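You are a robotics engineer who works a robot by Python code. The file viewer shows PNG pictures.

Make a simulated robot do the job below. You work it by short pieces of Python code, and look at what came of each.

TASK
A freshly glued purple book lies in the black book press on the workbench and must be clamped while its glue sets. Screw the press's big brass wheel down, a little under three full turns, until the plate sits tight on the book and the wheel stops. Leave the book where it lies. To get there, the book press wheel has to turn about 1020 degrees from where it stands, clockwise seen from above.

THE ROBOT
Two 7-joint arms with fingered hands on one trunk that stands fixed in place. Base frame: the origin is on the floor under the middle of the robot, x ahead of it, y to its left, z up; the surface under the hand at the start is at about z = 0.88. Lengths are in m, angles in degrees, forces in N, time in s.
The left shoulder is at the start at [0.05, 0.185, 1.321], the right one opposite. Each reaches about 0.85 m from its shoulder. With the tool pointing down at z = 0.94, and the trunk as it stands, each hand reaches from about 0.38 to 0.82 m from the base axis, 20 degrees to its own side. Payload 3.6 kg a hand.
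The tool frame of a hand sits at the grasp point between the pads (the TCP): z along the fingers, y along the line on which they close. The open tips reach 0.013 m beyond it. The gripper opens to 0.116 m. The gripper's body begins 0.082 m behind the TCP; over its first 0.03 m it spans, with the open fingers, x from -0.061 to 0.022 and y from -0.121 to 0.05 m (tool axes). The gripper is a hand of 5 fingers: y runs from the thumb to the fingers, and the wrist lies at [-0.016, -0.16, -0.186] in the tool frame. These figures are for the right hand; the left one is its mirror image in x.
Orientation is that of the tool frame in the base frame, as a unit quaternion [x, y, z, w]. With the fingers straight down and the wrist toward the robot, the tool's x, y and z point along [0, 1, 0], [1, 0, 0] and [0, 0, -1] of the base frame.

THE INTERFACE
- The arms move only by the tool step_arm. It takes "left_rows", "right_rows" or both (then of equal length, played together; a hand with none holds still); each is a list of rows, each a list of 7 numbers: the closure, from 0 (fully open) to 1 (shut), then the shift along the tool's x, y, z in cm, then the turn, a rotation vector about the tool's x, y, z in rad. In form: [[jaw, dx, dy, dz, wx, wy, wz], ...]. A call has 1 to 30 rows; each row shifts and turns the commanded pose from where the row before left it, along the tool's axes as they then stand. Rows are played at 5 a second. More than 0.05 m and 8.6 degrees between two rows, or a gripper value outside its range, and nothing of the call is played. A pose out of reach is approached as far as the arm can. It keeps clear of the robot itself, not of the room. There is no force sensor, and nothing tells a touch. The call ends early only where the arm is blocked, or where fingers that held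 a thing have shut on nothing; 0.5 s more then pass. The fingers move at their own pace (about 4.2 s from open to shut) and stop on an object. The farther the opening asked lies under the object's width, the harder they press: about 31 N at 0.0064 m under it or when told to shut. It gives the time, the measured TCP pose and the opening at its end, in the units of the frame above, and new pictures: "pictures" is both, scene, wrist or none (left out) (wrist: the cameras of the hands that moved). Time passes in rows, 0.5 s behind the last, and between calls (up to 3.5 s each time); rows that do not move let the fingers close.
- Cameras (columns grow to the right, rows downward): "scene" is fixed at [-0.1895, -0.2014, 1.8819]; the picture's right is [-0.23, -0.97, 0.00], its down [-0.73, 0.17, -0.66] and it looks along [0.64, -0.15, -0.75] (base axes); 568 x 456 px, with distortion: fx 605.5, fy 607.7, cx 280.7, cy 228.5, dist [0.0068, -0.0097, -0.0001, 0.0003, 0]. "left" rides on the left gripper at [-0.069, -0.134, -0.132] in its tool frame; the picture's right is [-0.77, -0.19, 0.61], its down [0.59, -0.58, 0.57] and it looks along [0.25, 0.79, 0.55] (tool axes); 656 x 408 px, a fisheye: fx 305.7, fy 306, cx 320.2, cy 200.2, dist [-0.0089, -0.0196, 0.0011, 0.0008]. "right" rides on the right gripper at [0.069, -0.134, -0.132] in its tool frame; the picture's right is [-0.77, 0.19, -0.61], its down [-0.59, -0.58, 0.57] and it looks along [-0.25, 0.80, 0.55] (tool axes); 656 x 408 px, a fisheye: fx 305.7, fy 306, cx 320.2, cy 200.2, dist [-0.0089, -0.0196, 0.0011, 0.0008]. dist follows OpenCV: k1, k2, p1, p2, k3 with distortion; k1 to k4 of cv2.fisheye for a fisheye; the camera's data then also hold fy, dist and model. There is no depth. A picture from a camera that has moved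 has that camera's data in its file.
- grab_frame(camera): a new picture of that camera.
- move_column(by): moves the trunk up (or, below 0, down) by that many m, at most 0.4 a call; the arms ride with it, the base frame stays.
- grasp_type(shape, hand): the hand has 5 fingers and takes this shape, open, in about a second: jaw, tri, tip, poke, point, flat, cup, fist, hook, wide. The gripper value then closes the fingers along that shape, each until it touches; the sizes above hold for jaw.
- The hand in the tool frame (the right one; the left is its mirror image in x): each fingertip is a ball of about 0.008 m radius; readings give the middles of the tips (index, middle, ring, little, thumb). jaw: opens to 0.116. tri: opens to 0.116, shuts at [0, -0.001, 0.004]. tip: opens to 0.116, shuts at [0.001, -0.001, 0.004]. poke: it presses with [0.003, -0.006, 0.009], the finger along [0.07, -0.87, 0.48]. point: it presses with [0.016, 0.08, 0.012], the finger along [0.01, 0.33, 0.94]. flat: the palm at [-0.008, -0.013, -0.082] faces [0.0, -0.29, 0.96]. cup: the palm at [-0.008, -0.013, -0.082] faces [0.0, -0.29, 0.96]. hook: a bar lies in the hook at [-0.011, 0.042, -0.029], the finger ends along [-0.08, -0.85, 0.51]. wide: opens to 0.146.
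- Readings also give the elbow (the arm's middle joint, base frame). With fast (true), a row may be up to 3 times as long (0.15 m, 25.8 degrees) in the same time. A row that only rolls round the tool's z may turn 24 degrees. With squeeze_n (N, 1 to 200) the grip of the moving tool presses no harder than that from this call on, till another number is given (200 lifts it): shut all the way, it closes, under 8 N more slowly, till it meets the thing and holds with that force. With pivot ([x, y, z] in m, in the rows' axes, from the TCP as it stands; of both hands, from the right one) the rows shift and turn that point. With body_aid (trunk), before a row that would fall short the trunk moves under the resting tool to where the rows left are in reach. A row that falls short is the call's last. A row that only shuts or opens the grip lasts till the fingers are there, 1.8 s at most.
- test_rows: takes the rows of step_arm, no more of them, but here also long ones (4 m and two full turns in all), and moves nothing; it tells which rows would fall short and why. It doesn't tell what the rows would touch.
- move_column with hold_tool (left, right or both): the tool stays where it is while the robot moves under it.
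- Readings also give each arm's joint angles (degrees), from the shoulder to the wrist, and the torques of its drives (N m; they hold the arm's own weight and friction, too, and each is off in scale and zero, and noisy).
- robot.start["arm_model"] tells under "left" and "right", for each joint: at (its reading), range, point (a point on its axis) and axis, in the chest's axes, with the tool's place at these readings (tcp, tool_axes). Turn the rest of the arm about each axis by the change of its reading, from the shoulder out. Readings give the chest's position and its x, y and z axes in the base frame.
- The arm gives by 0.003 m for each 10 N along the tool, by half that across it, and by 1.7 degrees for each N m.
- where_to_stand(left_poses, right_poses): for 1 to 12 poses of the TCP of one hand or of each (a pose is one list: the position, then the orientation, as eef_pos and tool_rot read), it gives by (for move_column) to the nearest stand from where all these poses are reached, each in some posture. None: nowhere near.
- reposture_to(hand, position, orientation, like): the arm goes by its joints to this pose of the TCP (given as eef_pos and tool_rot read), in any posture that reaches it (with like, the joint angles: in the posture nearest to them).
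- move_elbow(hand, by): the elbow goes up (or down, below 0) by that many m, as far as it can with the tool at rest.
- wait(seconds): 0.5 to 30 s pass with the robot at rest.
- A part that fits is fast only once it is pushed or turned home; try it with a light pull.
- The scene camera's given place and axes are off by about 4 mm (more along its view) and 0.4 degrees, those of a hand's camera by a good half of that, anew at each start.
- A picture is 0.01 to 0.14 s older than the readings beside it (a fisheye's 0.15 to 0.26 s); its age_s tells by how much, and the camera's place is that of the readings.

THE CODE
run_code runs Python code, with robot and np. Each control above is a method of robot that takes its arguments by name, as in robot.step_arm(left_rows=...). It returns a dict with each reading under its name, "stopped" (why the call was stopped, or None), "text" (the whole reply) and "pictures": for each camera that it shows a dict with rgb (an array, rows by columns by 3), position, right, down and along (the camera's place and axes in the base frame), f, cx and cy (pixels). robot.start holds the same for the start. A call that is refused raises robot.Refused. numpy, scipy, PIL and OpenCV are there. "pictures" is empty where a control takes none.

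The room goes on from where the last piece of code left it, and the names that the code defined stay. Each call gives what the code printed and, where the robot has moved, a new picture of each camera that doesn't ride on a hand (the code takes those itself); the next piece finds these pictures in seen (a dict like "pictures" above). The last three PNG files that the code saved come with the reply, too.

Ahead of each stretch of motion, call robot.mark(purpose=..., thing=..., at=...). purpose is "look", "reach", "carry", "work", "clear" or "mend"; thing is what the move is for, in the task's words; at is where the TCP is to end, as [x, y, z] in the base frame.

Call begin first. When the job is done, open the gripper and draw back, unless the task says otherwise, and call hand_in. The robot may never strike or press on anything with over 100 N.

Request:
begin()

```text
The code runs in /workdir/runs/start0.
time_s: 0.0
left_eef_pos: [0.5931, -0.0763, 1.4111]
left_tool_rot: [0.706, 0.708, 0.001, 0.001]
left_gripper_width: 0.116
left_shape: jaw
left_fingertips: [[-0.009, 0.0665, 0.0053], [0.0102, 0.0661, 0.0055], [0.0281, 0.0662, 0.0002], [0.0439, 0.0662, -0.0198], [0.0003, -0.0675, 0.004]]
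left_joint angles: [110.6, 24.2, -46.5, 67.1, 53.0, -100.6, 55.8]
left_joint torques: [16.97, 6.94, 5.91, 0.82, -1.05, 0.91, 0.05]
left_elbow: [0.3401, 0.1631, 1.441]
right_eef_pos: [0.331, -0.4402, 1.3199]
right_tool_rot: [0.708, 0.707, -0.001, 0.0]
right_gripper_width: 0.1159
right_shape: jaw
right_fingertips: [[0.009, 0.0656, 0.0053], [-0.0105, 0.066, 0.0047], [-0.0279, 0.0658, 0.0007], [-0.0436, 0.0655, -0.0192], [-0.0003, -0.0672, 0.0036]]
right_joint angles: [-11.3, 79.9, 68.4, 116.1, 91.4, -98.0, 15.3]
right_joint torques: [3.23, 12.77, 5.94, -0.2, -0.29, 1.5, -0.01]
right_elbow: [0.0132, -0.5061, 1.2684]
trunk travel left (down, up): [-0.489, 0.273]
chest position: [0.0104, -0.0007, 1.2974]
chest axes: [[0.9994, -0.0002, -0.034], [0.0002, 1.0, 0.0002], [0.034, -0.0002, 0.9994]]
at 0 s; pictures: scene
```

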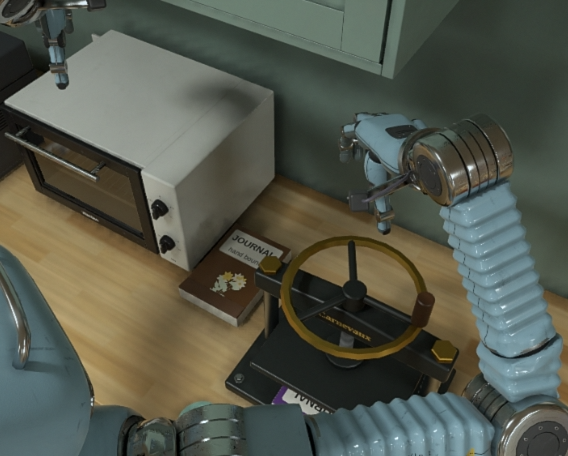

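```python
from PIL import Image
import cv2
print(robot.start.keys())
print(robot.start['arm_model'])
P={}
for c in ['scene','left','right']:
    r=robot.grab_frame(camera=c)
    p=r['pictures'][c]; P[c]=p
    print(c,{k:v for k,v in p.items() if k!='rgb'})
    im=Image.fromarray(p['rgb']); im=im.resize((im.width*2,im.height*2),Image.LANCZOS); im.save(c+'0.png')
```

```text
dict_keys(['stopped', 'text', 'time_s', 'left_eef_pos', 'left_tool_rot', 'left_gripper_width', 'left_shape', 'left_fingertips', 'left_joint angles', 'left_joint torques', 'left_elbow', 'right_eef_pos', 'right_tool_rot', 'right_gripper_width', 'right_shape', 'right_fingertips', 'right_joint angles', 'right_joint torques', 'right_elbow', 'trunk travel left (down, up)', 'chest position', 'chest axes', 'pictures', 'arm_model'])
{'left': {'at': [110.62, 24.22, -46.54, 67.06, 53.01, -100.63, 55.76], 'range': [[-66.0, 170.0], [-23.0, 147.0], [-147.0, 147.0], [2.0, 144.0], [-164.0, 164.0], [-115.0, 115.0], [-172.0, 172.0]], 'point': [[0.0199, 0.1249, 0.0], [0.0387, 0.1849, 0.026], [0.1256, 0.1861, 0.0606], [0.3238, 0.1633, 0.1541], [0.3704, 0.0989, 0.2091], [0.4126, -0.0601, 0.3153], [0.4547, -0.0601, 0.2799]], 'axis': [[0.0, -0.9554, -0.2953], [-0.3523, -0.2764, 0.8942], [-0.9288, -0.0138, -0.3702], [0.3345, -0.4604, -0.8223], [-0.2154, 0.8121, -0.5424], [-0.5315, -0.5634, -0.6325], [-0.7654, -0.0003, 0.6436]], 'slides': [False, False, False, False, False, False, False], 'tcp': [0.579, -0.0763, 0.1345], 'tool_axes': [[-0.0008, 1.0, -0.0005], [0.9994, 0.0009, 0.0339], [0.0339, -0.0005, -0.9994]]}, 'right': {'at': [-11.25, 79.86, 68.41, 116.09, 91.41, -97.99, 15.32], 'range': [[-66.0, 170.0], [-23.0, 147.0], [-147.0, 147.0], [2.0, 144.0], [-164.0, 164.0], [-115.0, 115.0], [-172.0, 172.0]], 'point': [[0.0199, -0.1243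, 0.0001], [0.0159, -0.1922, 0.0005], [0.0075, -0.2841, -0.0152], [0.0032, -0.5041, -0.0275], [0.0544, -0.5081, 0.0544], [0.1539, -0.4568, 0.2151], [0.196, -0.4568, 0.1797]], 'axis': [[0.0, -0.9553, 0.2957], [-0.9808, 0.0577, 0.1863], [-0.0896, -0.9818, -0.1674], [-0.8482, -0.0129, 0.5295], [0.5082, 0.2617, 0.8205], [0.1699, -0.9645, 0.2024], [0.7654, -0.0001, -0.6435]], 'slides': [False, False, False, False, False, False, False], 'tcp': [0.3203, -0.4407, 0.0343], 'tool_axes': [[0.0001, 1.0, -0.0001], [0.9994, -0.0001, 0.034], [0.034, -0.0001, -0.9994]]}}
scene {'position': array([-0.1895, -0.2014,  1.8819]), 'right': array([-0.2277, -0.9737,  0.    ]), 'down': array([-0.7324,  0.1713, -0.659 ]), 'along': array([ 0.6417, -0.1501, -0.7521]), 'f': 605.5, 'cx': 280.7, 'cy': 228.5, 'fy': 607.7, 'dist': array([ 0.0068, -0.0097, -0.0001,  0.0003,  0.    ]), 'model': 'radial', 'age_s': 0.046}
left {'position': array([ 0.4594, -0.1465,  1.5436]), 'right': array([-0.1866, -0.7693, -0.6111]), 'down': array([-0.5759,  0.5895, -0.5663]), 'along': array([ 0.7959,  0.2463, -0.553 ]), 'f': 305.7, 'cx': 320.2, 'cy': 200.2, 'fy': 306.0, 'dist': array([-0.0089, -0.0196,  0.0011,  0.0008]), 'model': 'fisheye', 'age_s': 0.179}
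right {'position': array([ 0.196 , -0.3722,  1.4515]), 'right': array([ 0.1857, -0.7691,  0.6116]), 'down': array([-0.5772, -0.589 , -0.5656]), 'along': array([ 0.7952, -0.248 , -0.5532]), 'f': 305.7, 'cx': 320.2, 'cy': 200.2, 'fy': 306.0, 'dist': array([-0.0089, -0.0196,  0.0011,  0.0008]), 'model': 'fisheye', 'age_s': 0.234}
at 0 s; pictures: scene0.png, left0.png, right0.png
```

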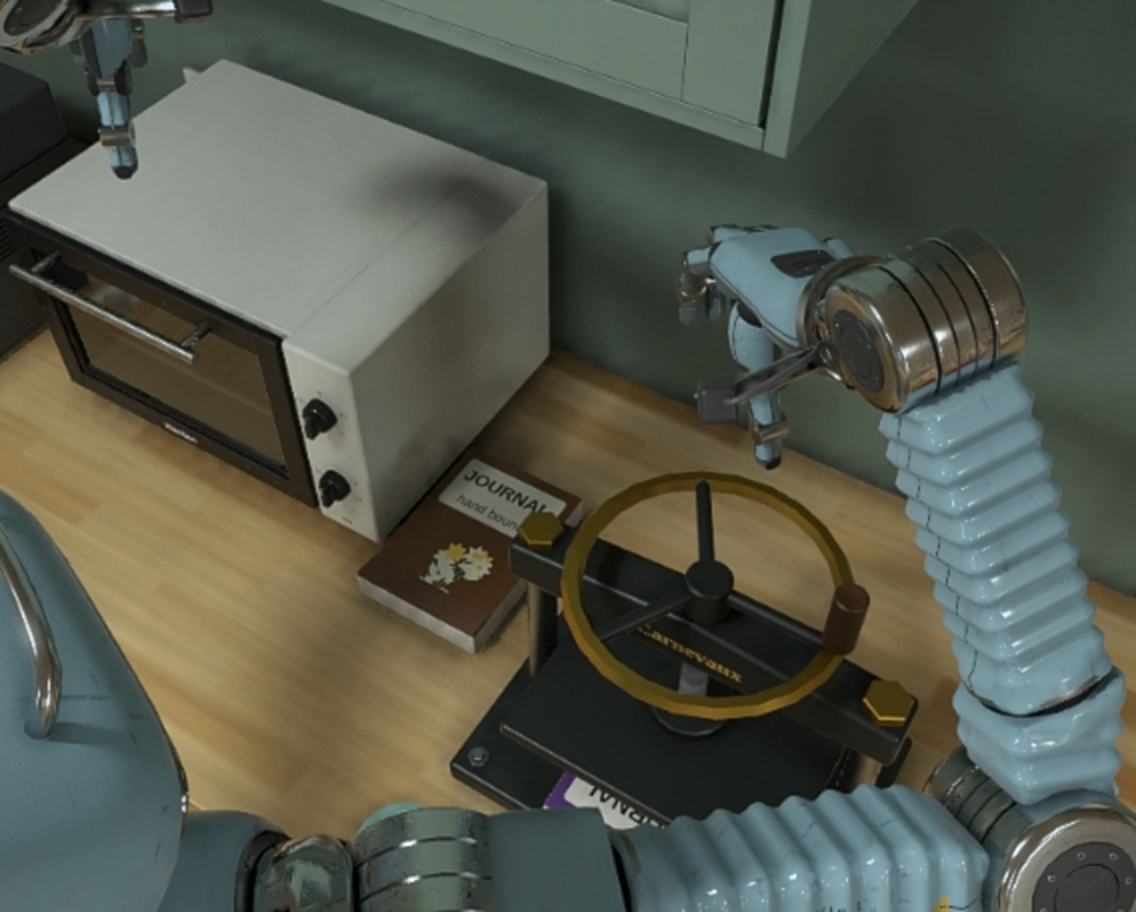

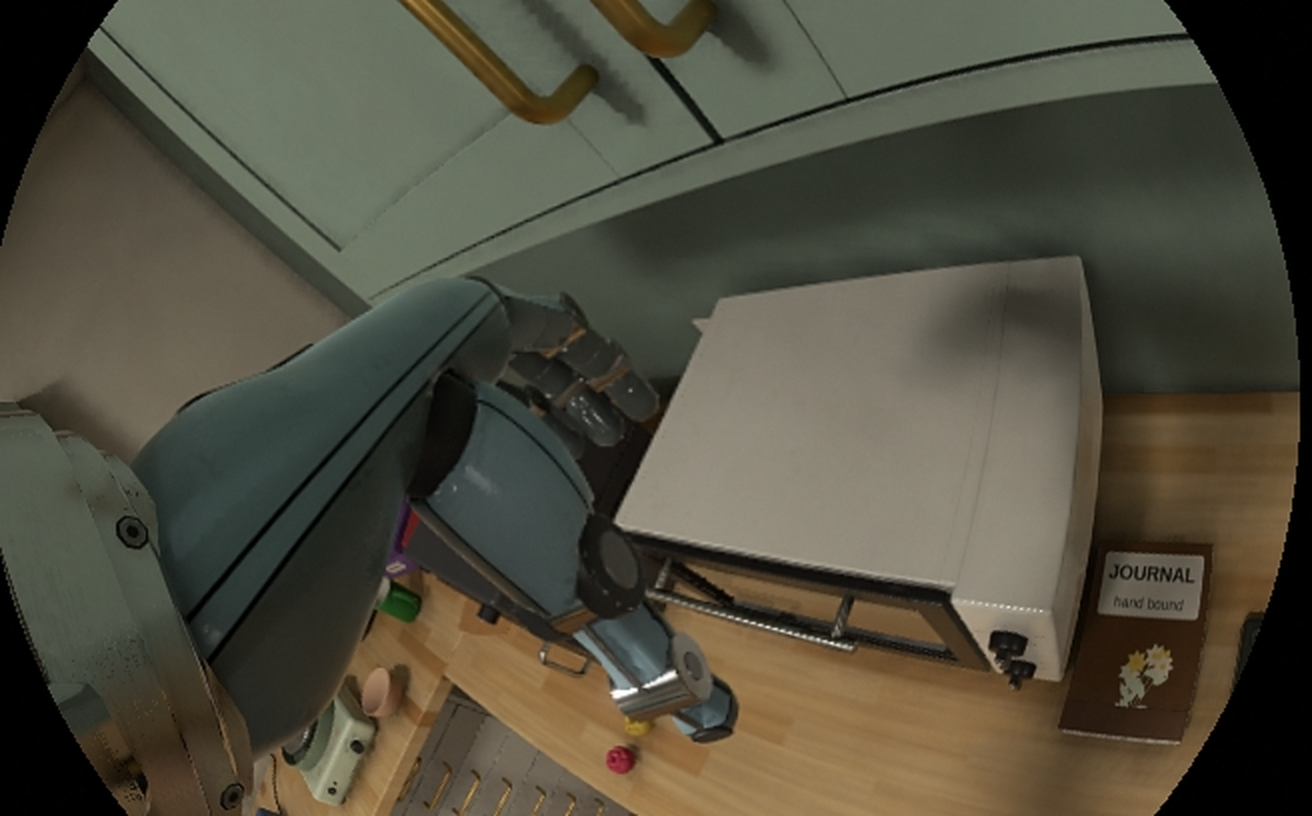

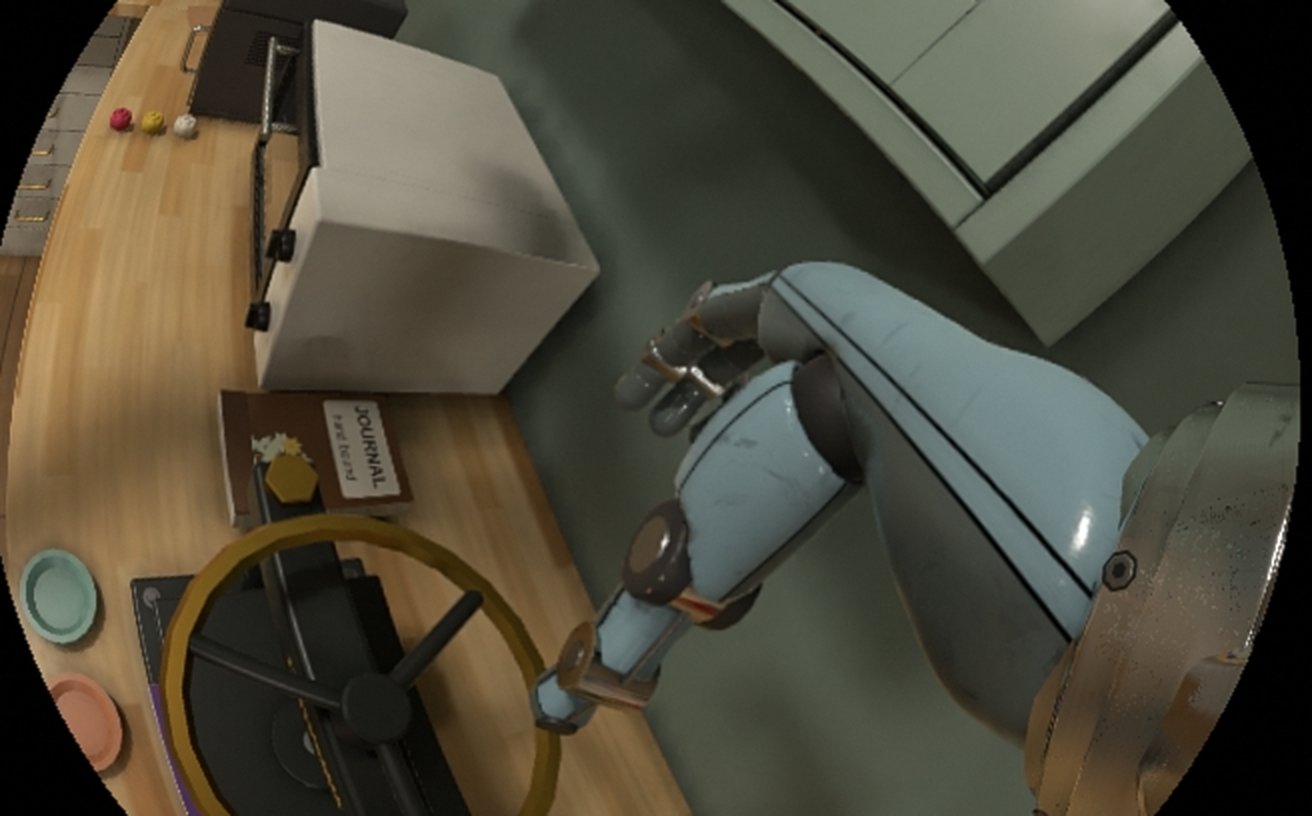

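```python
from scipy.spatial.transform import Rotation as Rot
from scipy.optimize import least_squares
def Kmat(p): return np.array([[p['f'],0,p['cx']],[0,p.get('fy',p['f']),p['cy']],[0,0,1.]])
def Rc(p):
    M=np.array([p['right'],p['down'],p['along']],float)
    U,S,V=np.linalg.svd(M); return U@V
def ray(p,uv):
    pts=np.array(uv,float).reshape(-1,1,2)
    if p['model']=='fisheye': n=cv2.fisheye.undistortPoints(pts,Kmat(p),np.array(p['dist'],float))
    else: n=cv2.undistortPoints(pts,Kmat(p),np.array(p['dist'],float))
    n=n.reshape(-1,2); d=np.c_[n,np.ones(len(n))]@Rc(p)
    d/=np.linalg.norm(d,axis=1)[:,None]
    return d[0] if np.ndim(uv)==1 else d
def proj(p,X):
    X=np.array(X,float); Y=((X.reshape(-1,3)-p['position'])@Rc(p).T).reshape(-1,1,3)
    if p['model']=='fisheye': u,_=cv2.fisheye.projectPoints(Y,np.zeros(3),np.zeros(3),Kmat(p),np.array(p['dist'],float))
    else: u,_=cv2.projectPoints(Y,np.zeros(3),np.zeros(3),Kmat(p),np.array(p['dist'],float))
    u=u.reshape(-1,2); return u[0] if X.ndim==1 else u
def tri(obs):
    A=np.zeros((3,3));b=np.zeros(3)
    for p,uv in obs:
        d=ray(p,uv);M=np.eye(3)-np.outer(d,d);A+=M;b+=M@p['position']
    X=np.linalg.solve(A,b)
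    return X,[np.round(proj(p,X)-uv,1) for p,uv in obs]
def onz(p,uv,z):
    d=ray(p,uv); return p['position']+d*((z-p['position'][2])/d[...,2])[...,None] if np.ndim(uv)>1 else p['position']+d*(z-p['position'][2])/d[2]
def crop(p,box,s,name,pts=None,gain=1.0):
    im=Image.fromarray(np.clip(255*(p['rgb']/255.)**(1/gain),0,255).astype(np.uint8)).crop(box); im=im.resize((im.width*s,im.height*s),Image.BICUBIC)
    a=np.array(im)
    for x in range((box[0]+19)//20*20,box[2],20):
        X=int((x-box[0]+.5)*s); cv2.line(a,(X,0),(X,10),(255,255,255),1); cv2.putText(a,str(x),(X+2,22),0,.4,(255,255,255),1)
    for y in range((box[1]+19)//20*20,box[3],20):
        Y=int((y-box[1]+.5)*s); cv2.line(a,(0,Y),(10,Y),(255,255,255),1); cv2.putText(a,str(y),(12,Y+4),0,.4,(255,255,255),1)
    if pts is not None:
        for u in np.reshape(pts,(-1,2)):
            cv2.circle(a,(int((u[0]-box[0]+.5)*s),int((u[1]-box[1]+.5)*s)),2,(255,0,0),-1)
    Image.fromarray(a).save(name)
crop(P['scene'],(220,220,480,430),5,'a.png',gain=1.6)
crop(P['right'],(50,210,310,408),5,'b.png',gain=1.6)
print(tri([(P['scene'],(354.5,289)),(P['right'],(188,353))]))
print(tri([(P['scene'],(270,263)),(P['right'],(145.5,238.5))]))
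print(tri([(P['scene'],(239,378.5)),(P['right'],(75.5,298))]))
```

```text
(array([ 0.27785891, -0.41868058,  1.17559687]), [array([-0.1, -0. ]), array([0.1, 0.1])])
(array([ 0.38064649, -0.31895696,  1.13348548]), [array([0.9, 1.1]), array([ 0.3, -1.9])])
(array([ 0.31641807, -0.24505108,  0.91018275]), [array([0.2, 0.2]), array([-0.1, -0.3])])
at 0 s; pictures: a.png, b.png
```

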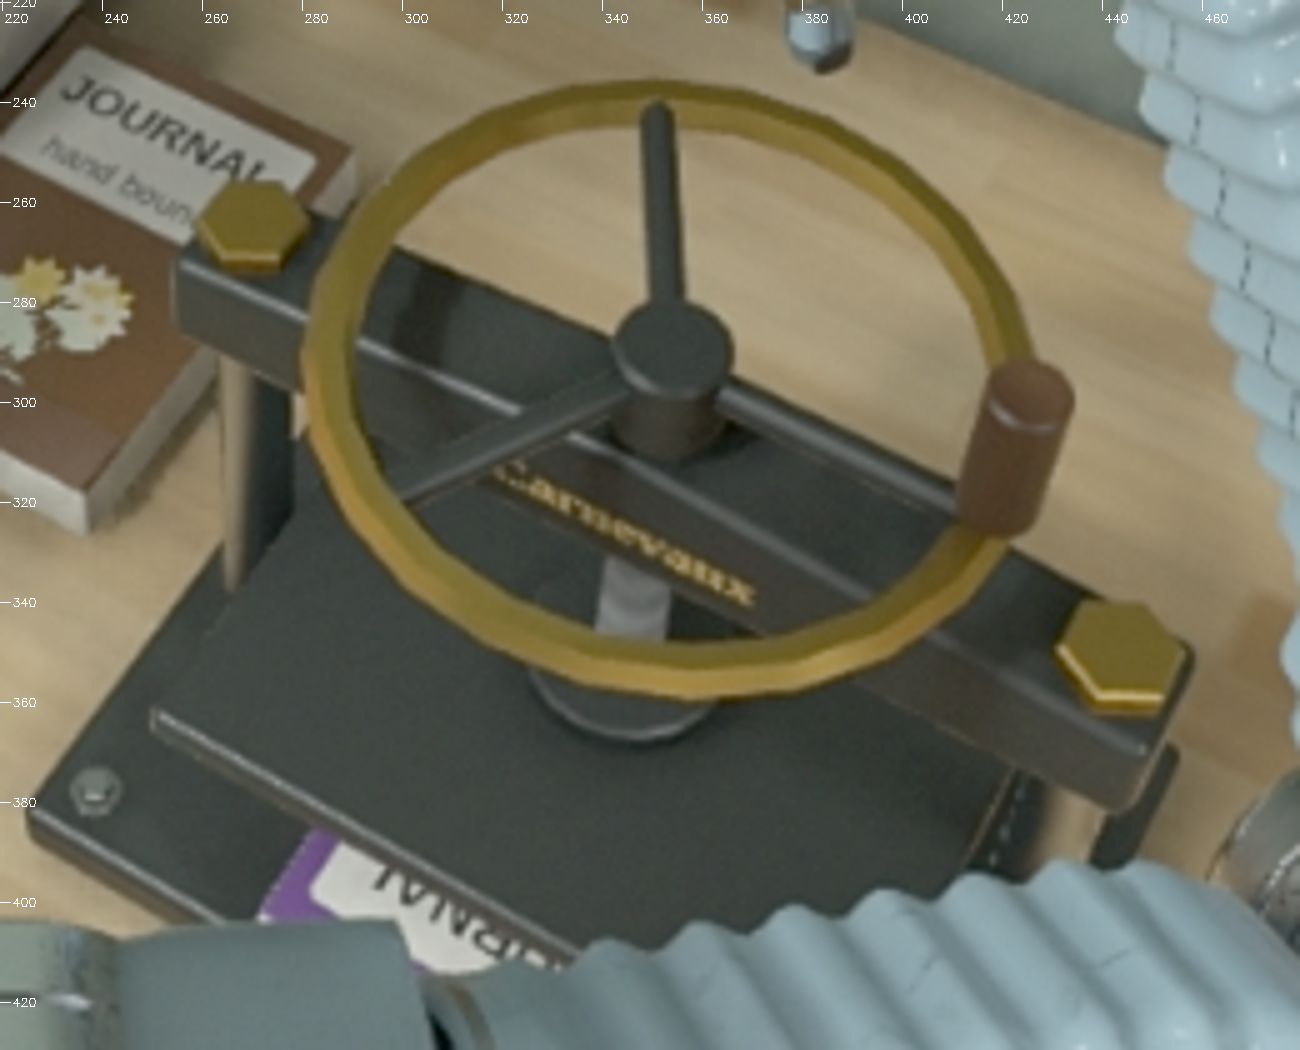

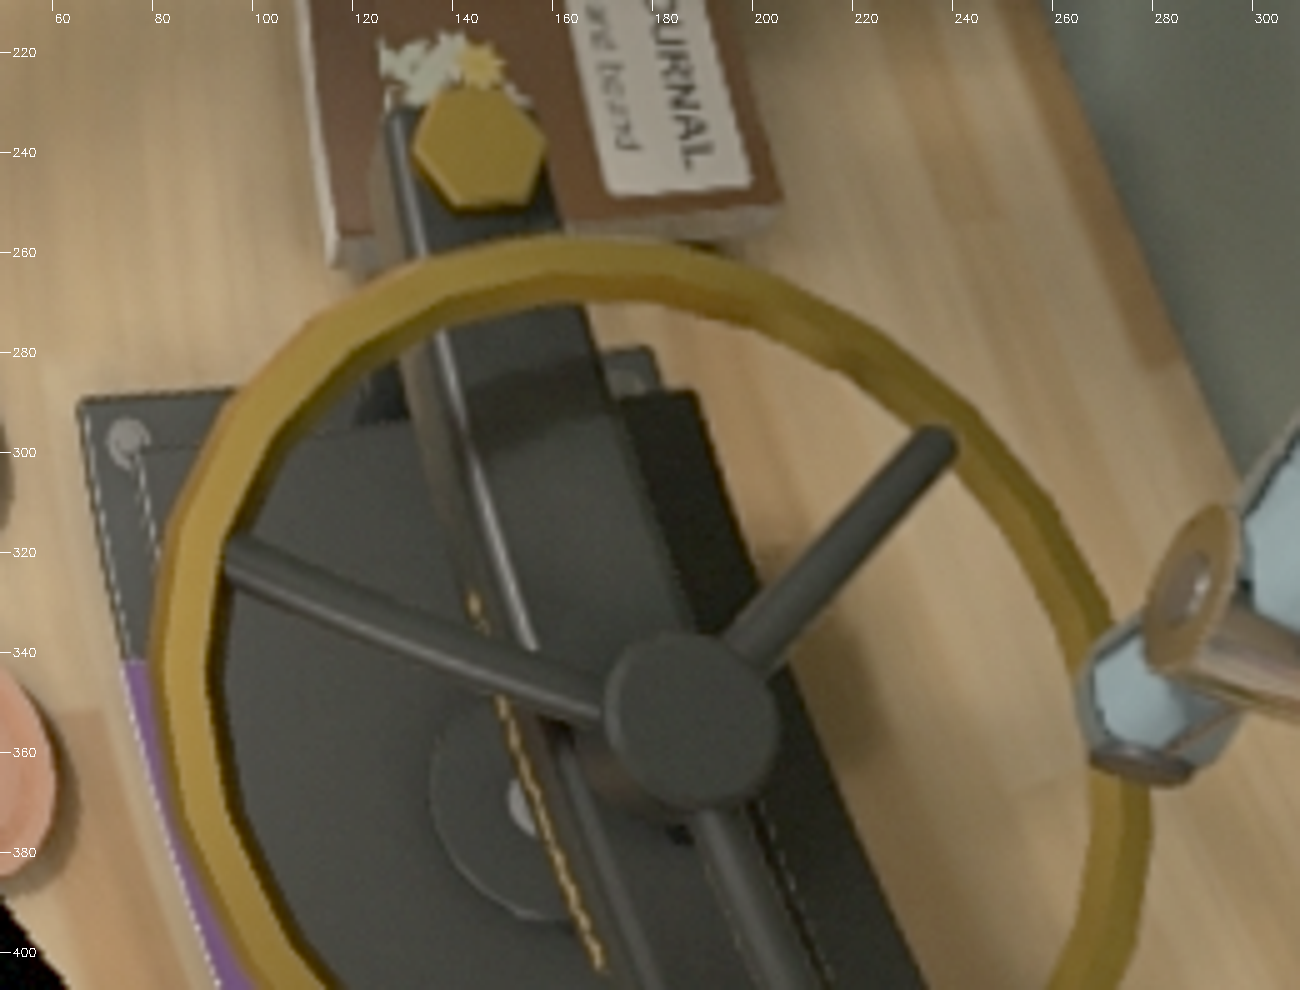

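```python
def c2p(pts,box,s): return (np.array(pts,float))/s+np.array(box[:2])-0.5
# rim centre-line points
S=c2p([(660,103),(500,130),(400,200),(345,290),(330,370),(360,480),(440,580),(550,645),(700,670),(830,650),(920,605),(1005,345),(965,250),(880,170),(770,120)],(220,220),5)
Rr=c2p([(580,267),(450,290),(340,345),(250,440),(195,560),(185,680),(205,820),(260,950),(720,285),(850,355),(1020,510),(1075,600),(1120,830),(1100,950)],(50,210),5)
def res(x):
    out=[]
    for p,U in ((P['scene'],S),(P['right'],Rr)):
        X=onz(p,U,x[2]); out+=list(np.hypot(X[:,0]-x[0],X[:,1]-x[1])-x[3])
    return out
f=least_squares(res,[.278,-.419,1.16,.1]); print(f.x,np.round(f.fun*1000,1))
hub,e=tri([(P['scene'],c2p((673,348),(220,220),5)),(P['right'],c2p((692,720),(50,210),5))]);print(hub,e)
nut,e=tri([(P['scene'],c2p((253,221),(220,220),5)),(P['right'],c2p((480,145),(50,210),5))]);print(nut,e)
nut2=onz(P['scene'],c2p((1120,650),(220,220),5),nut[2]);print(nut2,(nut+nut2)/2)
kt=c2p((1031,393),(220,220),5); kb=c2p((996,505),(220,220),5)
for z in [1.16,1.165,1.17,1.175,1.18]:
    X=onz(P['scene'],kb,z);print('bottom',X,np.hypot(*(X[:2]-f.x[:2])))
for z in [1.2,1.21,1.22,1.225,1.23,1.24]:
    X=onz(P['scene'],kt,z);print('top',X,np.hypot(*(X[:2]-f.x[:2])))
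print('dia',86/5/605.5*((X-P['scene']['position'])@P['scene']['along']))
```

```text
[ 0.27872481 -0.41988092  1.16333518  0.09770498] [ 2.4  2.9  1.7  1.   1.5  0.7  0.8  0.9 -0.3 -0.   0.7 -0.5  2.2  2.9
  2.7 -1.4 -1.7 -1.2 -1.  -0.5 -1.1 -0.3  0.7 -0.8 -3.5 -2.4 -1.7 -2.5
 -2.1]
[ 0.27736112 -0.41831517  1.17609367] [array([0.2, 0. ]), array([-0.2, -0.3])]
[ 0.3812109  -0.31891476  1.13164087] [array([0.7, 0.9]), array([ 0.2, -1.5])]
[ 0.17982816 -0.52211911  1.13164087] [ 0.28051953 -0.42051693  1.13164087]
bottom [ 0.21643654 -0.49456608  1.16      ] 0.09725071748450209
bottom [ 0.21362496 -0.49253557  1.165     ] 0.09755351610285261
bottom [ 0.21081337 -0.49050505  1.17      ] 0.09797821681408313
bottom [ 0.20800179 -0.48847453  1.175     ] 0.09852324319349388
bottom [ 0.2051902  -0.48644401  1.18      ] 0.09918661170702459
top [ 0.22525446 -0.50091784  1.2       ] 0.0970878980284364
top [ 0.21917213 -0.49652544  1.21      ] 0.0970613407062438
top [ 0.21308979 -0.49213304  1.22      ] 0.09761313316028312
top [ 0.21004863 -0.48993684  1.225     ] 0.09810326046716816
top [ 0.20700746 -0.48774064  1.23      ] 0.09873357919472457
top [ 0.20092512 -0.48334823  1.24      ] 0.10040364308826097
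dia 0.02203273756569721
at 0 s; pictures: none, as the robot has not moved
```

```python
print('cab corner',tri([(P['scene'],(392.5,78)),(P['right'],(479,116))]))
print('oven back top',tri([(P['scene'],(273,91)),(P['right'],(299,134.5)),(P['left'],(540,128))]))
print('oven front top',tri([(P['scene'],(176,187)),(P['right'],(161,110)),(P['left'],(526,305))]))
print('oven front bottom',tri([(P['scene'],(189,271)),(P['right'],(130,194)),(P['left'],(530,340))]))
print('wall base',onz(P['scene'],(277,175),.88),onz(P['scene'],(450,250),.88),onz(P['right'],(254,198),.88),onz(P['right'],(345,405),.88))
print('bowls',onz(P['right'],(30,297),.9),onz(P['right'],(40,362),.9))
def pose(r,h='right'): return np.array(r[h+'_eef_pos']),Rot.from_quat(r[h+'_tool_rot'])
R0=Rot.from_matrix(np.array([[0,1,0],[1,0,0],[0,0,-1.]]).T)
def Ry(yaw): return Rot.from_euler('z',yaw,degrees=True)*R0
def mkrows(p,R,way):
    rows=[]
    for j,q,Q in way:
        d=R.inv().apply(np.array(q)-p)*100; w=(R.inv()*Q).as_rotvec()
        rows.append([float(j)]+[float(v) for v in d]+[float(v) for v in w]); p=np.array(q);R=Q
    return rows
C=np.array([.279,-.42]);Rk=.099
th0=np.degrees(np.arctan2(-.491-C[1],.212-C[0]));print(th0)
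def circ(th,z,C=C,Rk=Rk): return np.array([C[0]+Rk*np.cos(np.radians(th)),C[1]+Rk*np.sin(np.radians(th)),z])
p0,Q0=pose(robot.start)
for yaw in [-60,-30,0,30,60,90]:
    way=[(0,circ(th0,1.27),Ry(yaw)),(0,circ(th0,1.2),Ry(yaw))]+[(0,circ(th0-15*k,1.2),Ry(yaw)) for k in range(1,28)]
    t=robot.test_rows(right_rows=mkrows(p0,Q0,way)); print(yaw,t['text'])
    w=robot.where_to_stand(right_poses=[list(circ(30*k,1.2))+list(Ry(yaw).as_quat()) for k in range(12)]);print('  ',w['text'])
```

```text
cab corner (array([ 0.38662242, -0.46958627,  1.44919647]), [array([-4.7, -0.6]), array([5.4, 6.7])])
oven back top (array([ 0.80215724, -0.41705735,  1.13964268]), [array([-0.1,  1.7]), array([ 1.5, -0.7]), array([-0.4,  0.2])])
oven front top (array([ 0.57835069, -0.19417461,  1.1370984 ]), [array([-0. ,  0.9]), array([ 0.6, -0.6]), array([ 0. , -0.1])])
oven front bottom (array([ 0.57755124, -0.19059625,  0.89939799]), [array([0.5, 0.8]), array([ 0.5, -0.8]), array([-0.2,  0.3])])
wall base [ 0.83179462 -0.43119844  0.88      ] [ 0.52392373 -0.73899681  0.88      ] [ 0.83006151 -0.43439057  0.88      ] [ 0.40721347 -0.85192752  0.88      ]
bowls [ 0.25573619 -0.17258957  0.9       ] [ 0.17507426 -0.24904725  0.9       ]
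-133.3397176310172
-60 right hand would fall short: row 2, 3, 4, 5, 6, 7, 8, 9, 10, 11, 12, 13, 14, 26, 27, 28, 29 (row 2: joint 4 at its end (1 is at the shoulder); short by 0.052 m and 0.0 degrees; the last pose is in reach with the trunk moved by -0.15 m; with body_aid the robot looks for a place from which the rows are in reach)
right fingertips at the last pose, as now bent (base frame): [[0.222, -0.476, 1.195], [0.205, -0.486, 1.195], [0.19, -0.495, 1.2], [0.176, -0.503, 1.22], [0.147, -0.366, 1.196]]
   by: -0.2
-30 right hand would fall short: row 3, 4, 5, 6, 7, 8, 9, 10, 11, 12, 13, 14, 15, 16, 27, 28, 29 (row 3: joint 4 at its end (1 is at the shoulder); short by 0.009 m and 0.0 degrees; the last pose is in reach with the trunk moved by -0.1 m; with body_aid the robot looks for a place from which the rows are in reach)
right fingertips at the last pose, as now bent (base frame): [[0.242, -0.449, 1.195], [0.233, -0.465, 1.195], [0.224, -0.481, 1.2], [0.216, -0.495, 1.22], [0.123, -0.39, 1.196]]
   by: -0.2
0 right hand would fall short: row 6, 7, 8, 9, 10, 11, 12, 13, 14 (row 6: joint 4 at its end (1 is at the shoulder); short by 0.005 m and 0.0 degrees; another posture of the arm reaches the last pose; with body_aid the robot looks for a place from which the rows are in reach)
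right fingertips at the last pose, as now bent (base frame): [[0.247, -0.415, 1.195], [0.247, -0.434, 1.195], [0.247, -0.452, 1.2], [0.247, -0.468, 1.22], [0.114, -0.424, 1.196]]
   by: -0.1
30 every row is in reach
right fingertips at the last pose, as now bent (base frame): [[0.233, -0.383, 1.195], [0.243, -0.399, 1.195], [0.252, -0.415, 1.2], [0.26, -0.429, 1.22], [0.123, -0.457, 1.196]]
   by: 0.0
60 every row is in reach
right fingertips at the last pose, as now bent (base frame): [[0.206, -0.362, 1.195], [0.222, -0.371, 1.195], [0.238, -0.38, 1.2], [0.252, -0.388, 1.22], [0.147, -0.482, 1.196]]
   by: 0.1
90 right hand would fall short: row 1, 17, 18, 19, 20, 21, 22 (row 1: joint 1, 6 at its end (1 is at the shoulder); short by 0.012 m and 7.0 degrees; another posture of the arm reaches the last pose; with body_aid the robot looks for a place from which the rows are in reach)
right fingertips at the last pose, as now bent (base frame): [[0.172, -0.358, 1.195], [0.191, -0.358, 1.195], [0.209, -0.358, 1.2], [0.225, -0.358, 1.22], [0.181, -0.491, 1.196]]
   by: None
at 0 s; pictures: scene
```

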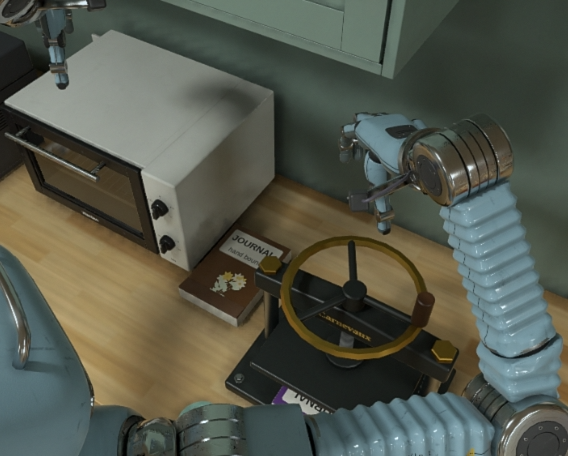

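```python
AM=robot.start['arm_model']['right']
at=np.array(AM['at']);PT=np.array(AM['point']);AX=np.array(AM['axis']);AX/=np.linalg.norm(AX,axis=1)[:,None];RG=np.array(AM['range'])
def fk(q,r=robot.start):
    cp=np.array(r['chest position']);CA=np.array(r['chest axes']).T
    R=np.eye(3);t=np.zeros(3);pts=[];axs=[]
    for i in range(7):
        pts.append(R@PT[i]+t);axs.append(R@AX[i])
        Ri=Rot.from_rotvec(AX[i]*np.radians(q[i]-at[i])).as_matrix()
        t=t+R@(PT[i]-Ri@PT[i]);R=R@Ri
    p=R@np.array(AM['tcp'])+t;T=R@np.array(AM['tool_axes']).T
    return cp+CA@p,CA@T,np.array(pts)@CA.T+cp,np.array(axs)@CA.T
print(fk(at)[0],fk(at)[1])
def ik(p,Q,q0):
    def r(q):
        a,T,_,_=fk(q); return np.r_[(a-p)*100,(Rot.from_matrix(T)*Q.inv()).as_rotvec()*20,(q-q0)*0.002]
    s=least_squares(r,q0);return s.x
np.set_printoptions(suppress=True,linewidth=160,precision=4)
for yaw in [25,35,45,55]:
    qs=[];q=at.copy()
    for k in range(12):
        q=ik(circ(th0-30*k,1.195),Ry(yaw),at);qs.append(q)
    qs=np.array(qs);print(yaw,qs.min(0).round(),qs.max(0).round())
    E=np.array([fk(q)[2][[3,5]] for q in qs]);print(E.min(0).round(2).tolist(),E.max(0).round(2).tolist())
crop(P['right'],(400,40,620,200),5,'a.png');crop(P['scene'],(300,0,520,160),5,'b.png')
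```

```text
[ 0.33158588 -0.44147092  1.32070108] [[ 2.9654000e-04  9.9995634e-01 -2.0000000e-08]
 [ 1.0000000e+00 -3.0668000e-04  9.3080000e-05]
 [ 9.6660000e-05 -2.0000000e-08 -9.9995638e-01]]
25 [ -17.   46.   47.   98.   93. -116.  -34.] [ -6.  66.  86. 143. 111. -86.   3.]
[[-0.05, -0.49, 1.11], [0.04, -0.6, 1.38]] [[0.02, -0.43, 1.19], [0.24, -0.41, 1.38]]
35 [ -14.   48.   45.   91.   98. -120.  -42.] [ -0.  66.  83. 138. 114. -89.  -8.]
[[-0.04, -0.49, 1.12], [0.06, -0.62, 1.38]] [[0.05, -0.44, 1.19], [0.25, -0.43, 1.38]]
45 [ -12.   50.   41.   83.  102. -124.  -51.] [  6.  68.  79. 132. 118. -94. -16.]
[[-0.02, -0.49, 1.12], [0.08, -0.64, 1.38]] [[0.07, -0.45, 1.2], [0.27, -0.45, 1.38]]
55 [  -9.   51.   38.   76.  103. -129.  -60.] [  13.   70.   75.  127.  121. -100.  -24.]
[[-0.01, -0.49, 1.13], [0.1, -0.66, 1.38]] [[0.1, -0.45, 1.21], [0.3, -0.46, 1.38]]
at 0 s; pictures: a.png, b.png
```

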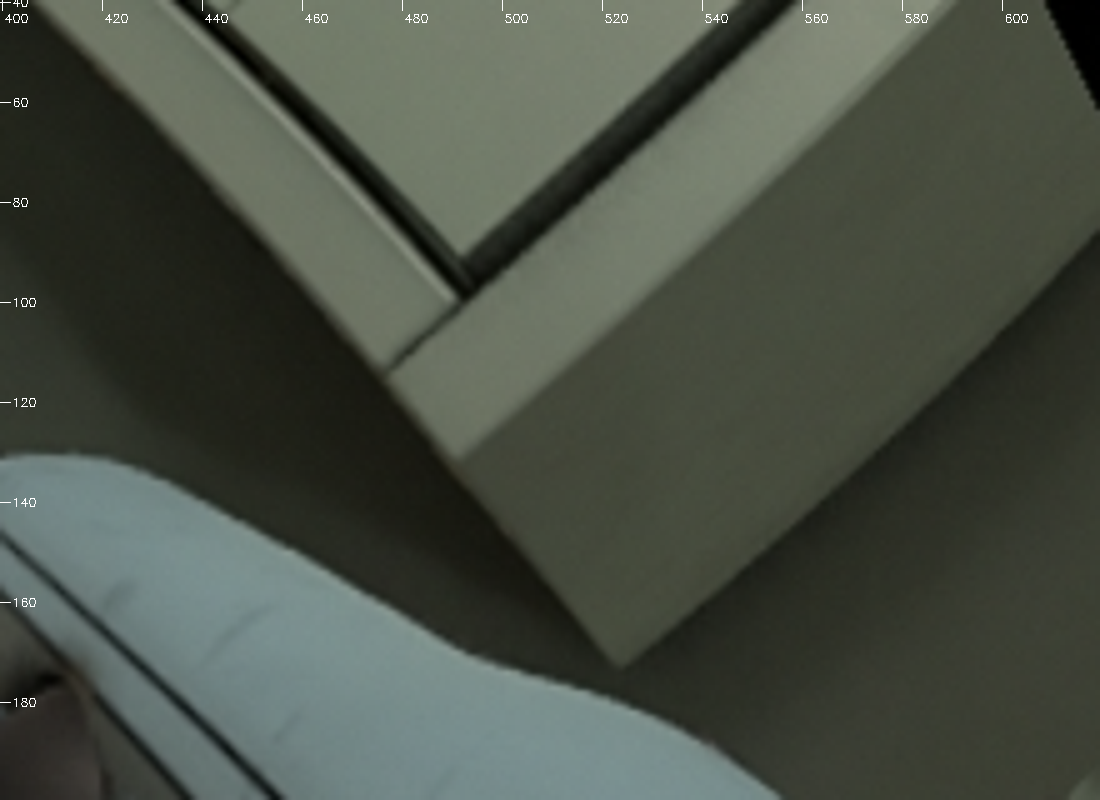

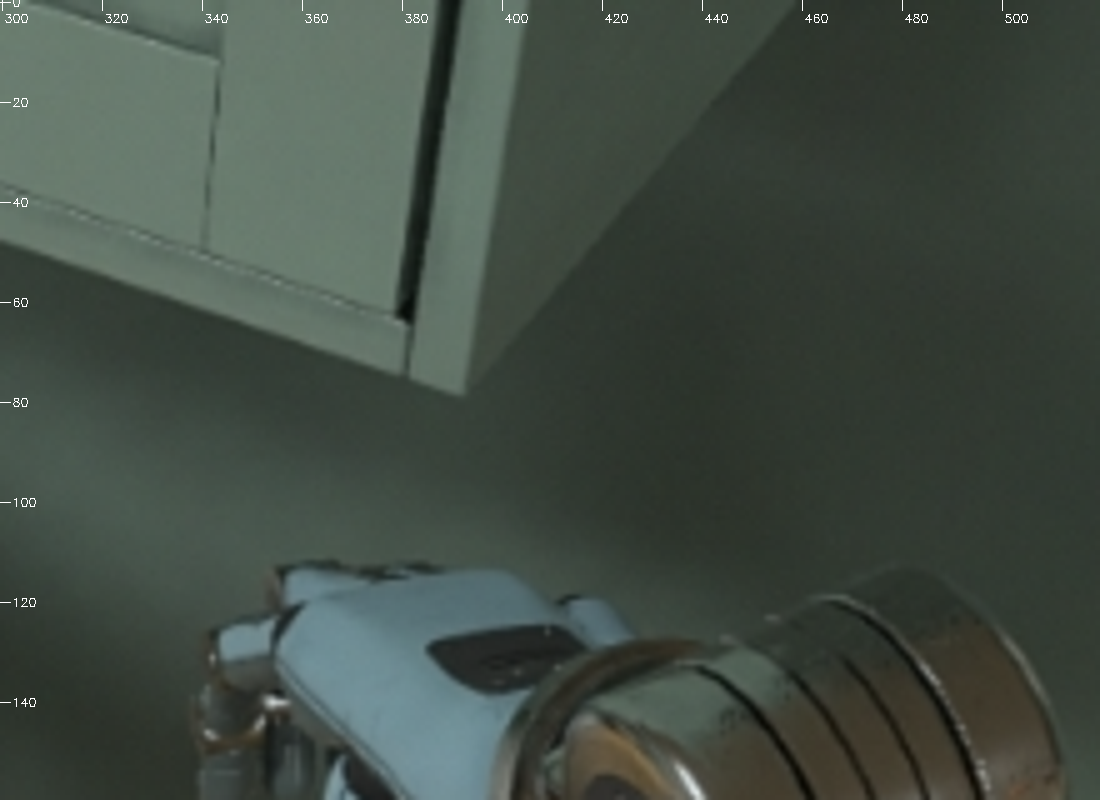

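```python
print('cab corner',tri([(P['scene'],(392.5,78.5)),(P['right'],(491,131.5))]))
def RT(yaw,tilt): return Ry(yaw)*Rot.from_euler('x',-tilt,degrees=True)
print(RT(0,15).apply([-0.016,-0.16,-0.186]))
def ikm(p,Q,q0):
    mid=RG.mean(1);half=(RG[:,1]-RG[:,0])/2
    def r(q):
        a,T,_,_=fk(q); return np.r_[(a-p)*1000,(Rot.from_matrix(T)*Q.inv()).as_rotvec()*200,((q-mid)/half)**3*0.3]
    return least_squares(r,q0).x
for yaw,tilt in [(30,0),(35,0),(35,10),(40,10),(35,15),(45,15)]:
    qs=np.array([ikm(circ(th0-30*k,1.195),RT(yaw,tilt),at) for k in range(12)])
    print(yaw,tilt,qs.min(0).round(),qs.max(0).round())
    way=[(0,circ(th0,1.27),RT(yaw,tilt)),(0,circ(th0,1.195),RT(yaw,tilt))]+[(0,circ(th0-15*k,1.195),RT(yaw,tilt)) for k in range(1,28)]
    print(robot.test_rows(right_rows=mkrows(p0,Q0,way))['text'].split('\n')[0])
```

```text
cab corner (array([ 0.3829, -0.4751,  1.4491]), [array([0.6, 0.1]), array([-0.6, -0.9])])
[-0.2027 -0.016   0.1383]
30 0 [-41.  49.  47.  94. 101. -96. -43.] [-18.  75.  83. 140. 118. -75.  -5.]
every row is in reach
35 0 [-41.  51.  46.  90. 105. -97. -48.] [-16.  76.  82. 137. 120. -76. -12.]
every row is in reach
35 10 [-38.  44.  48.  89. 106. -95. -52.] [-15.  68.  81. 137. 123. -73. -18.]
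every row is in reach
40 10 [-38.  46.  46.  85. 110. -97. -57.] [-14.  71.  79. 134. 126. -75. -24.]
every row is in reach
35 15 [-37.  40.  50.  88. 106. -95. -54.] [-14.  65.  81. 137. 125. -73. -22.]
every row is in reach
45 15 [ -37.   45.   45.   78.  115. -100.  -64.] [-11.  70.  77. 130. 130. -77. -32.]
every row is in reach
at 0 s; pictures: scene
```

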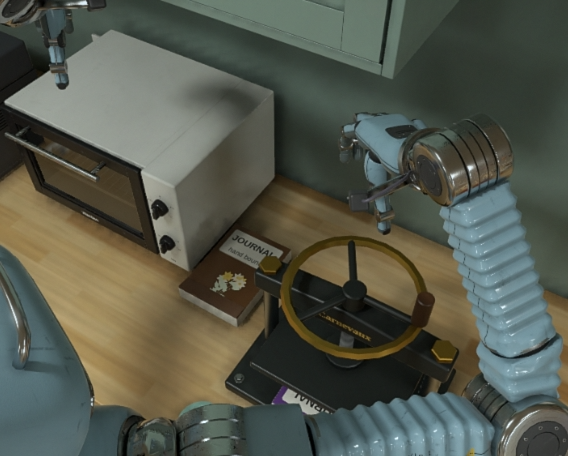

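```python
from scipy.spatial.transform import Slerp
QG=Ry(35)
cmd={'p':p0.copy(),'Q':Q0,'j':0.}
LOG=[]
def play(way,pictures='both',**kw):
    rows=mkrows(cmd['p'],cmd['Q'],way)
    r=robot.step_arm(right_rows=rows,pictures=pictures,**kw)
    cmd['j'],cmd['p'],cmd['Q']=way[-1][0],np.array(way[-1][1]),way[-1][2]
    p,Q=pose(r)
    print('t',r['time_s'],'stopped',r['stopped'],'pos',p,'err mm',((p-cmd['p'])*1000).round(1),'rot err',np.degrees((Q*cmd['Q'].inv()).as_rotvec()).round(2),'w',r['right_gripper_width'])
    print(' q',r['right_joint angles'],'tau',r['right_joint torques'])
    LOG.append((dict(cmd),r));return r
def line(p1,Q1,j1,n):
    sl=Slerp([0,1],Rot.concatenate([cmd['Q'],Q1]));w=[]
    for k in range(1,n+1):
        u=k/n;s=0.5*u+0.5*(3*u*u-2*u**3)
        w.append((cmd['j']+(j1-cmd['j'])*u,cmd['p']+(np.array(p1)-cmd['p'])*s,sl(min(s,1))))
    return w
tgt=[0.212,-0.491,1.262]
robot.mark(purpose='reach',thing='knob of the book press wheel',at=tgt)
r=play(line(tgt,QG,0.4,9))
print(r['text'])
P1={c:robot.grab_frame(camera=c)['pictures'][c] for c in ['right','scene']}
crop(P1['right'],(0,0,656,408),2,'a.png',gain=1.4);crop(P1['right'],(160,150,420,380),5,'b.png',gain=1.5)
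```

```text
t 2.3 stopped None pos [ 0.2126 -0.4918  1.2614] err mm [ 0.6 -0.8 -0.6] rot err [ 0.25 -0.52  0.23] w 0.0708
 q [-37.9, 68.5, 82.8, 98.1, 121.1, -101.5, -39.6] tau [-1.88, 11.46, 6.39, 1.11, 0.92, 1.22, 0.14]
time_s: 2.3
left_eef_pos: [0.5935, -0.0762, 1.4112]
left_tool_rot: [0.706, 0.708, 0.001, 0.001]
left_gripper_width: 0.116
left_shape: jaw
left_fingertips: [[-0.009, 0.0665, 0.0053], [0.0102, 0.0661, 0.0055], [0.0281, 0.0662, 0.0002], [0.0439, 0.0662, -0.0198], [0.0003, -0.0675, 0.004]]
left_joint angles: [110.6, 24.2, -46.6, 67.0, 53.0, -100.6, 55.7]
left_joint torques: [16.8, 7.78, 6.07, 0.7, -1.04, 0.87, 0.04]
left_elbow: [0.3401, 0.1631, 1.441]
right_eef_pos: [0.2126, -0.4918, 1.2614]
right_tool_rot: [0.46, 0.888, 0.004, 0.003]
right_gripper_width: 0.0708
right_shape: jaw
right_fingertips: [[0.0085, 0.0413, 0.0047], [-0.0098, 0.0412, 0.0047], [-0.0258, 0.0429, -0.001], [-0.0442, 0.0459, -0.0168], [-0.0002, -0.0444, 0.0056]]
right_joint angles: [-37.9, 68.5, 82.8, 98.1, 121.1, -101.5, -39.6]
right_joint torques: [-1.88, 11.46, 6.39, 1.11, 0.92, 1.22, 0.14]
right_elbow: [-0.0856, -0.4814, 1.2516]
right joints allow a turn about the tool's z of: [110.0, -40.0]
trunk travel left (down, up): [-0.489, 0.273]
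chest position: [0.0104, -0.0007, 1.2978]
chest axes: [[0.9994, -0.0001, -0.0339], [0.0001, 1.0, 0.0002], [0.0339, -0.0002, 0.9994]]
at 2 s; pictures: scene, a.png, b.png
```

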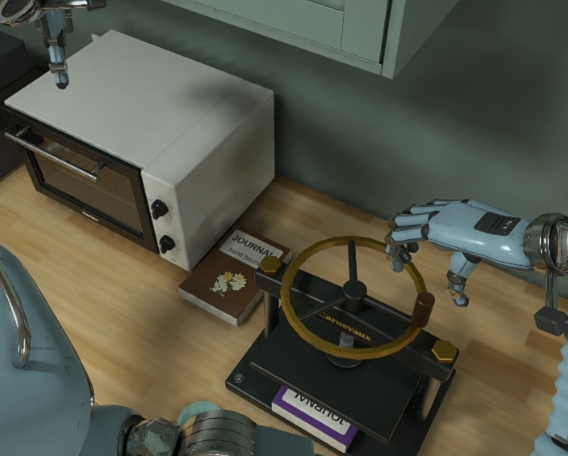

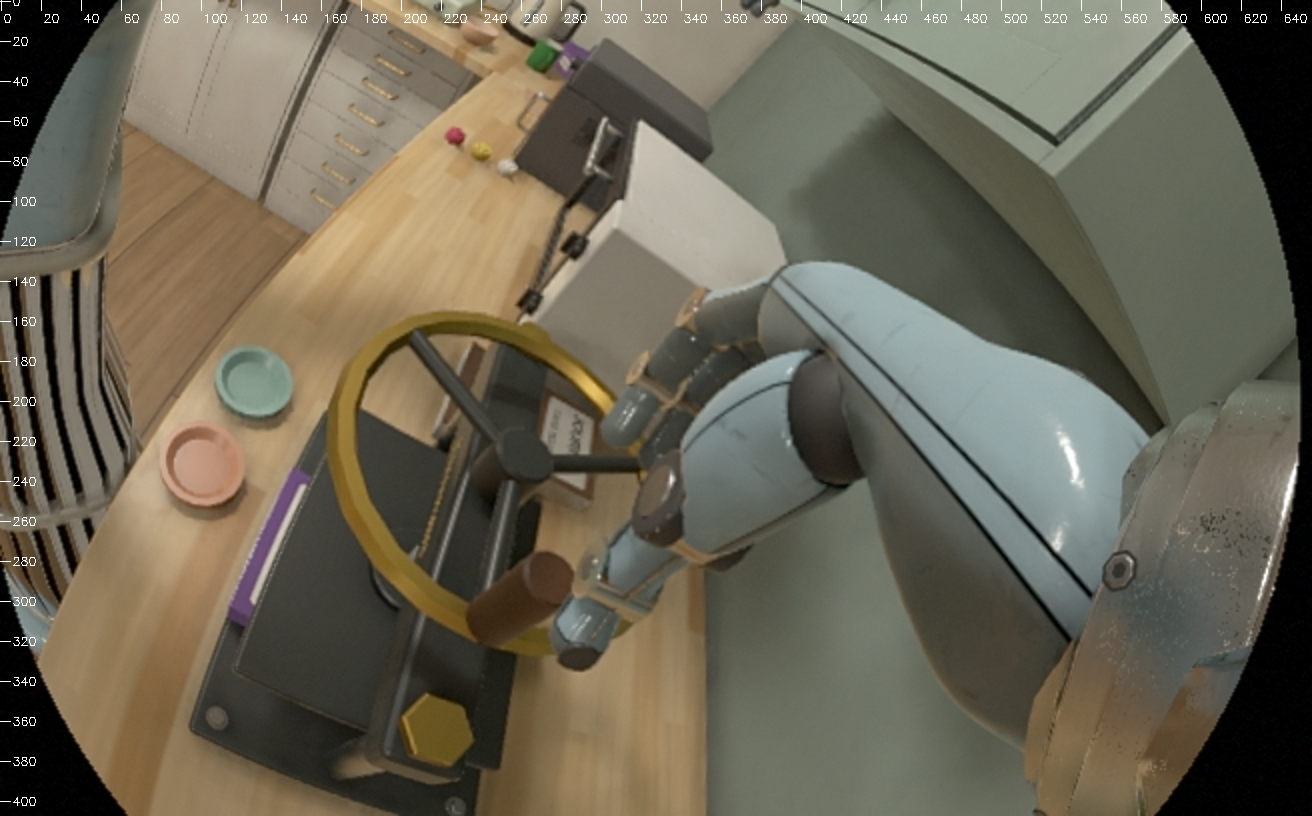

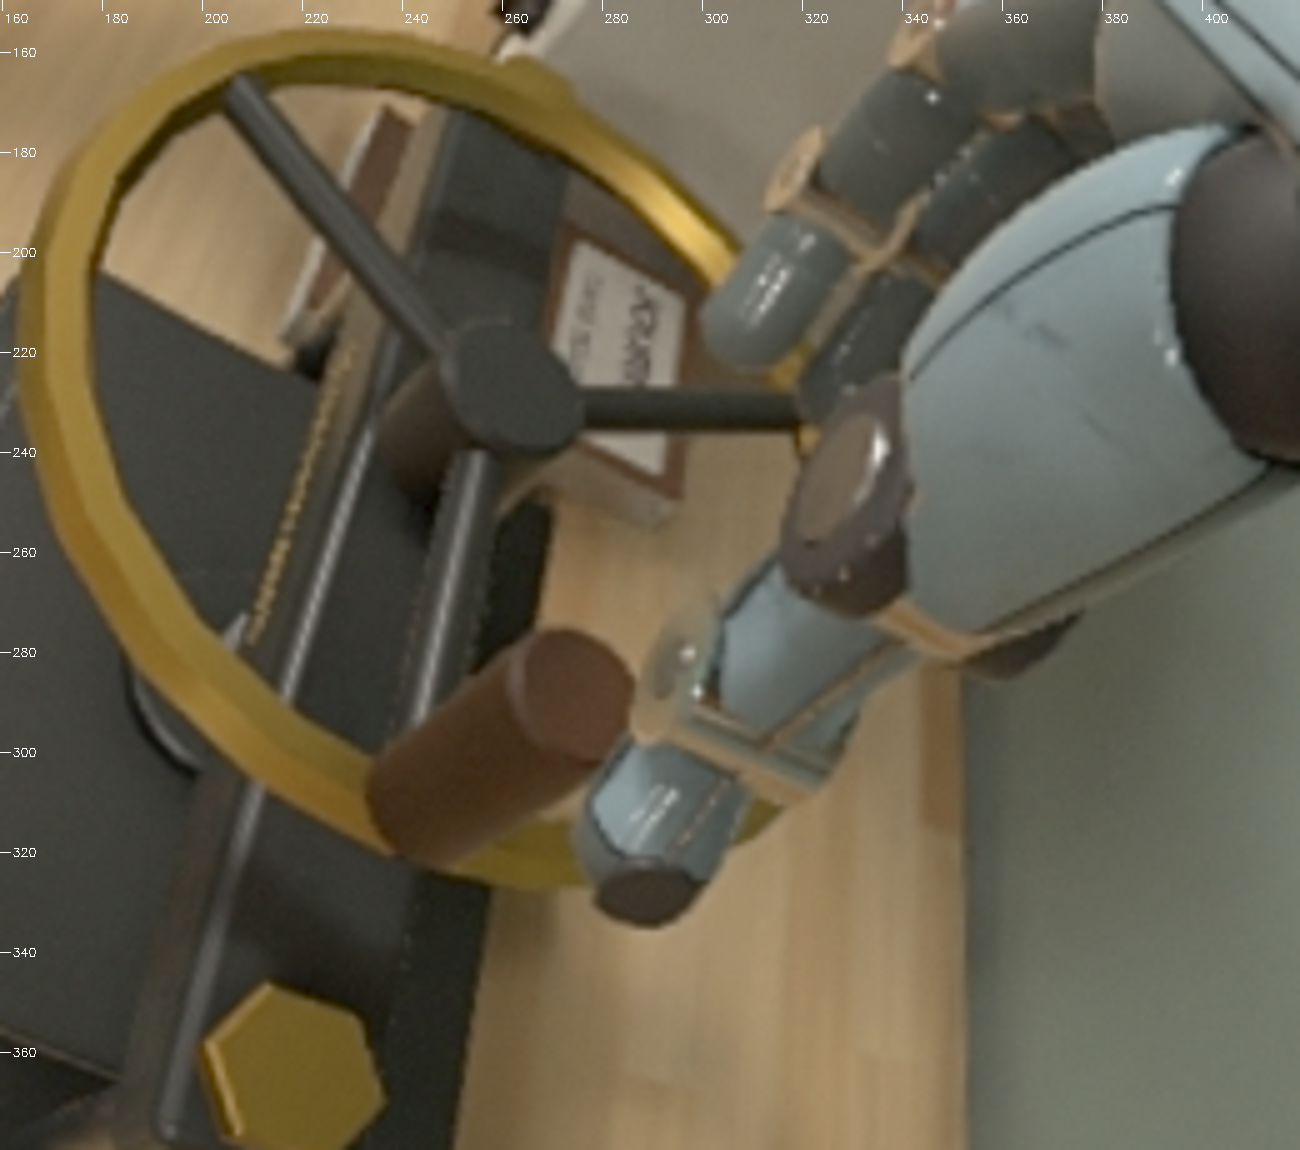

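```python
crop(P1['scene'],(220,230,480,456),5,'a.png',gain=1.6);crop(P1['right'],(70,190,310,408),5,'b.png',gain=1.6)
print(tri([(P['scene'],c2p((673,348),(220,220),5)),(P['right'],c2p((692,720),(50,210),5)),(P1['right'],c2p((512,388),(160,150),5))]))
print(tri([(P['right'],c2p((692,720),(50,210),5)),(P1['right'],c2p((512,388),(160,150),5))]))
print(tri([(P['scene'],kt),(P1['right'],c2p((575,692),(160,150),5))]))
```

```text
(array([ 0.2827, -0.4214,  1.1609]), [array([0.2, 2.8]), array([ 0.6, -0.7]), array([ 2.7, -1.1])])
(array([ 0.2821, -0.4211,  1.1579]), [array([-0.8,  0.2]), array([0.7, 0.2])])
(array([ 0.2136, -0.4934,  1.213 ]), [array([-0.2,  2.5]), array([ 4.3, -1. ])])
at 2 s; pictures: a.png, b.png
```

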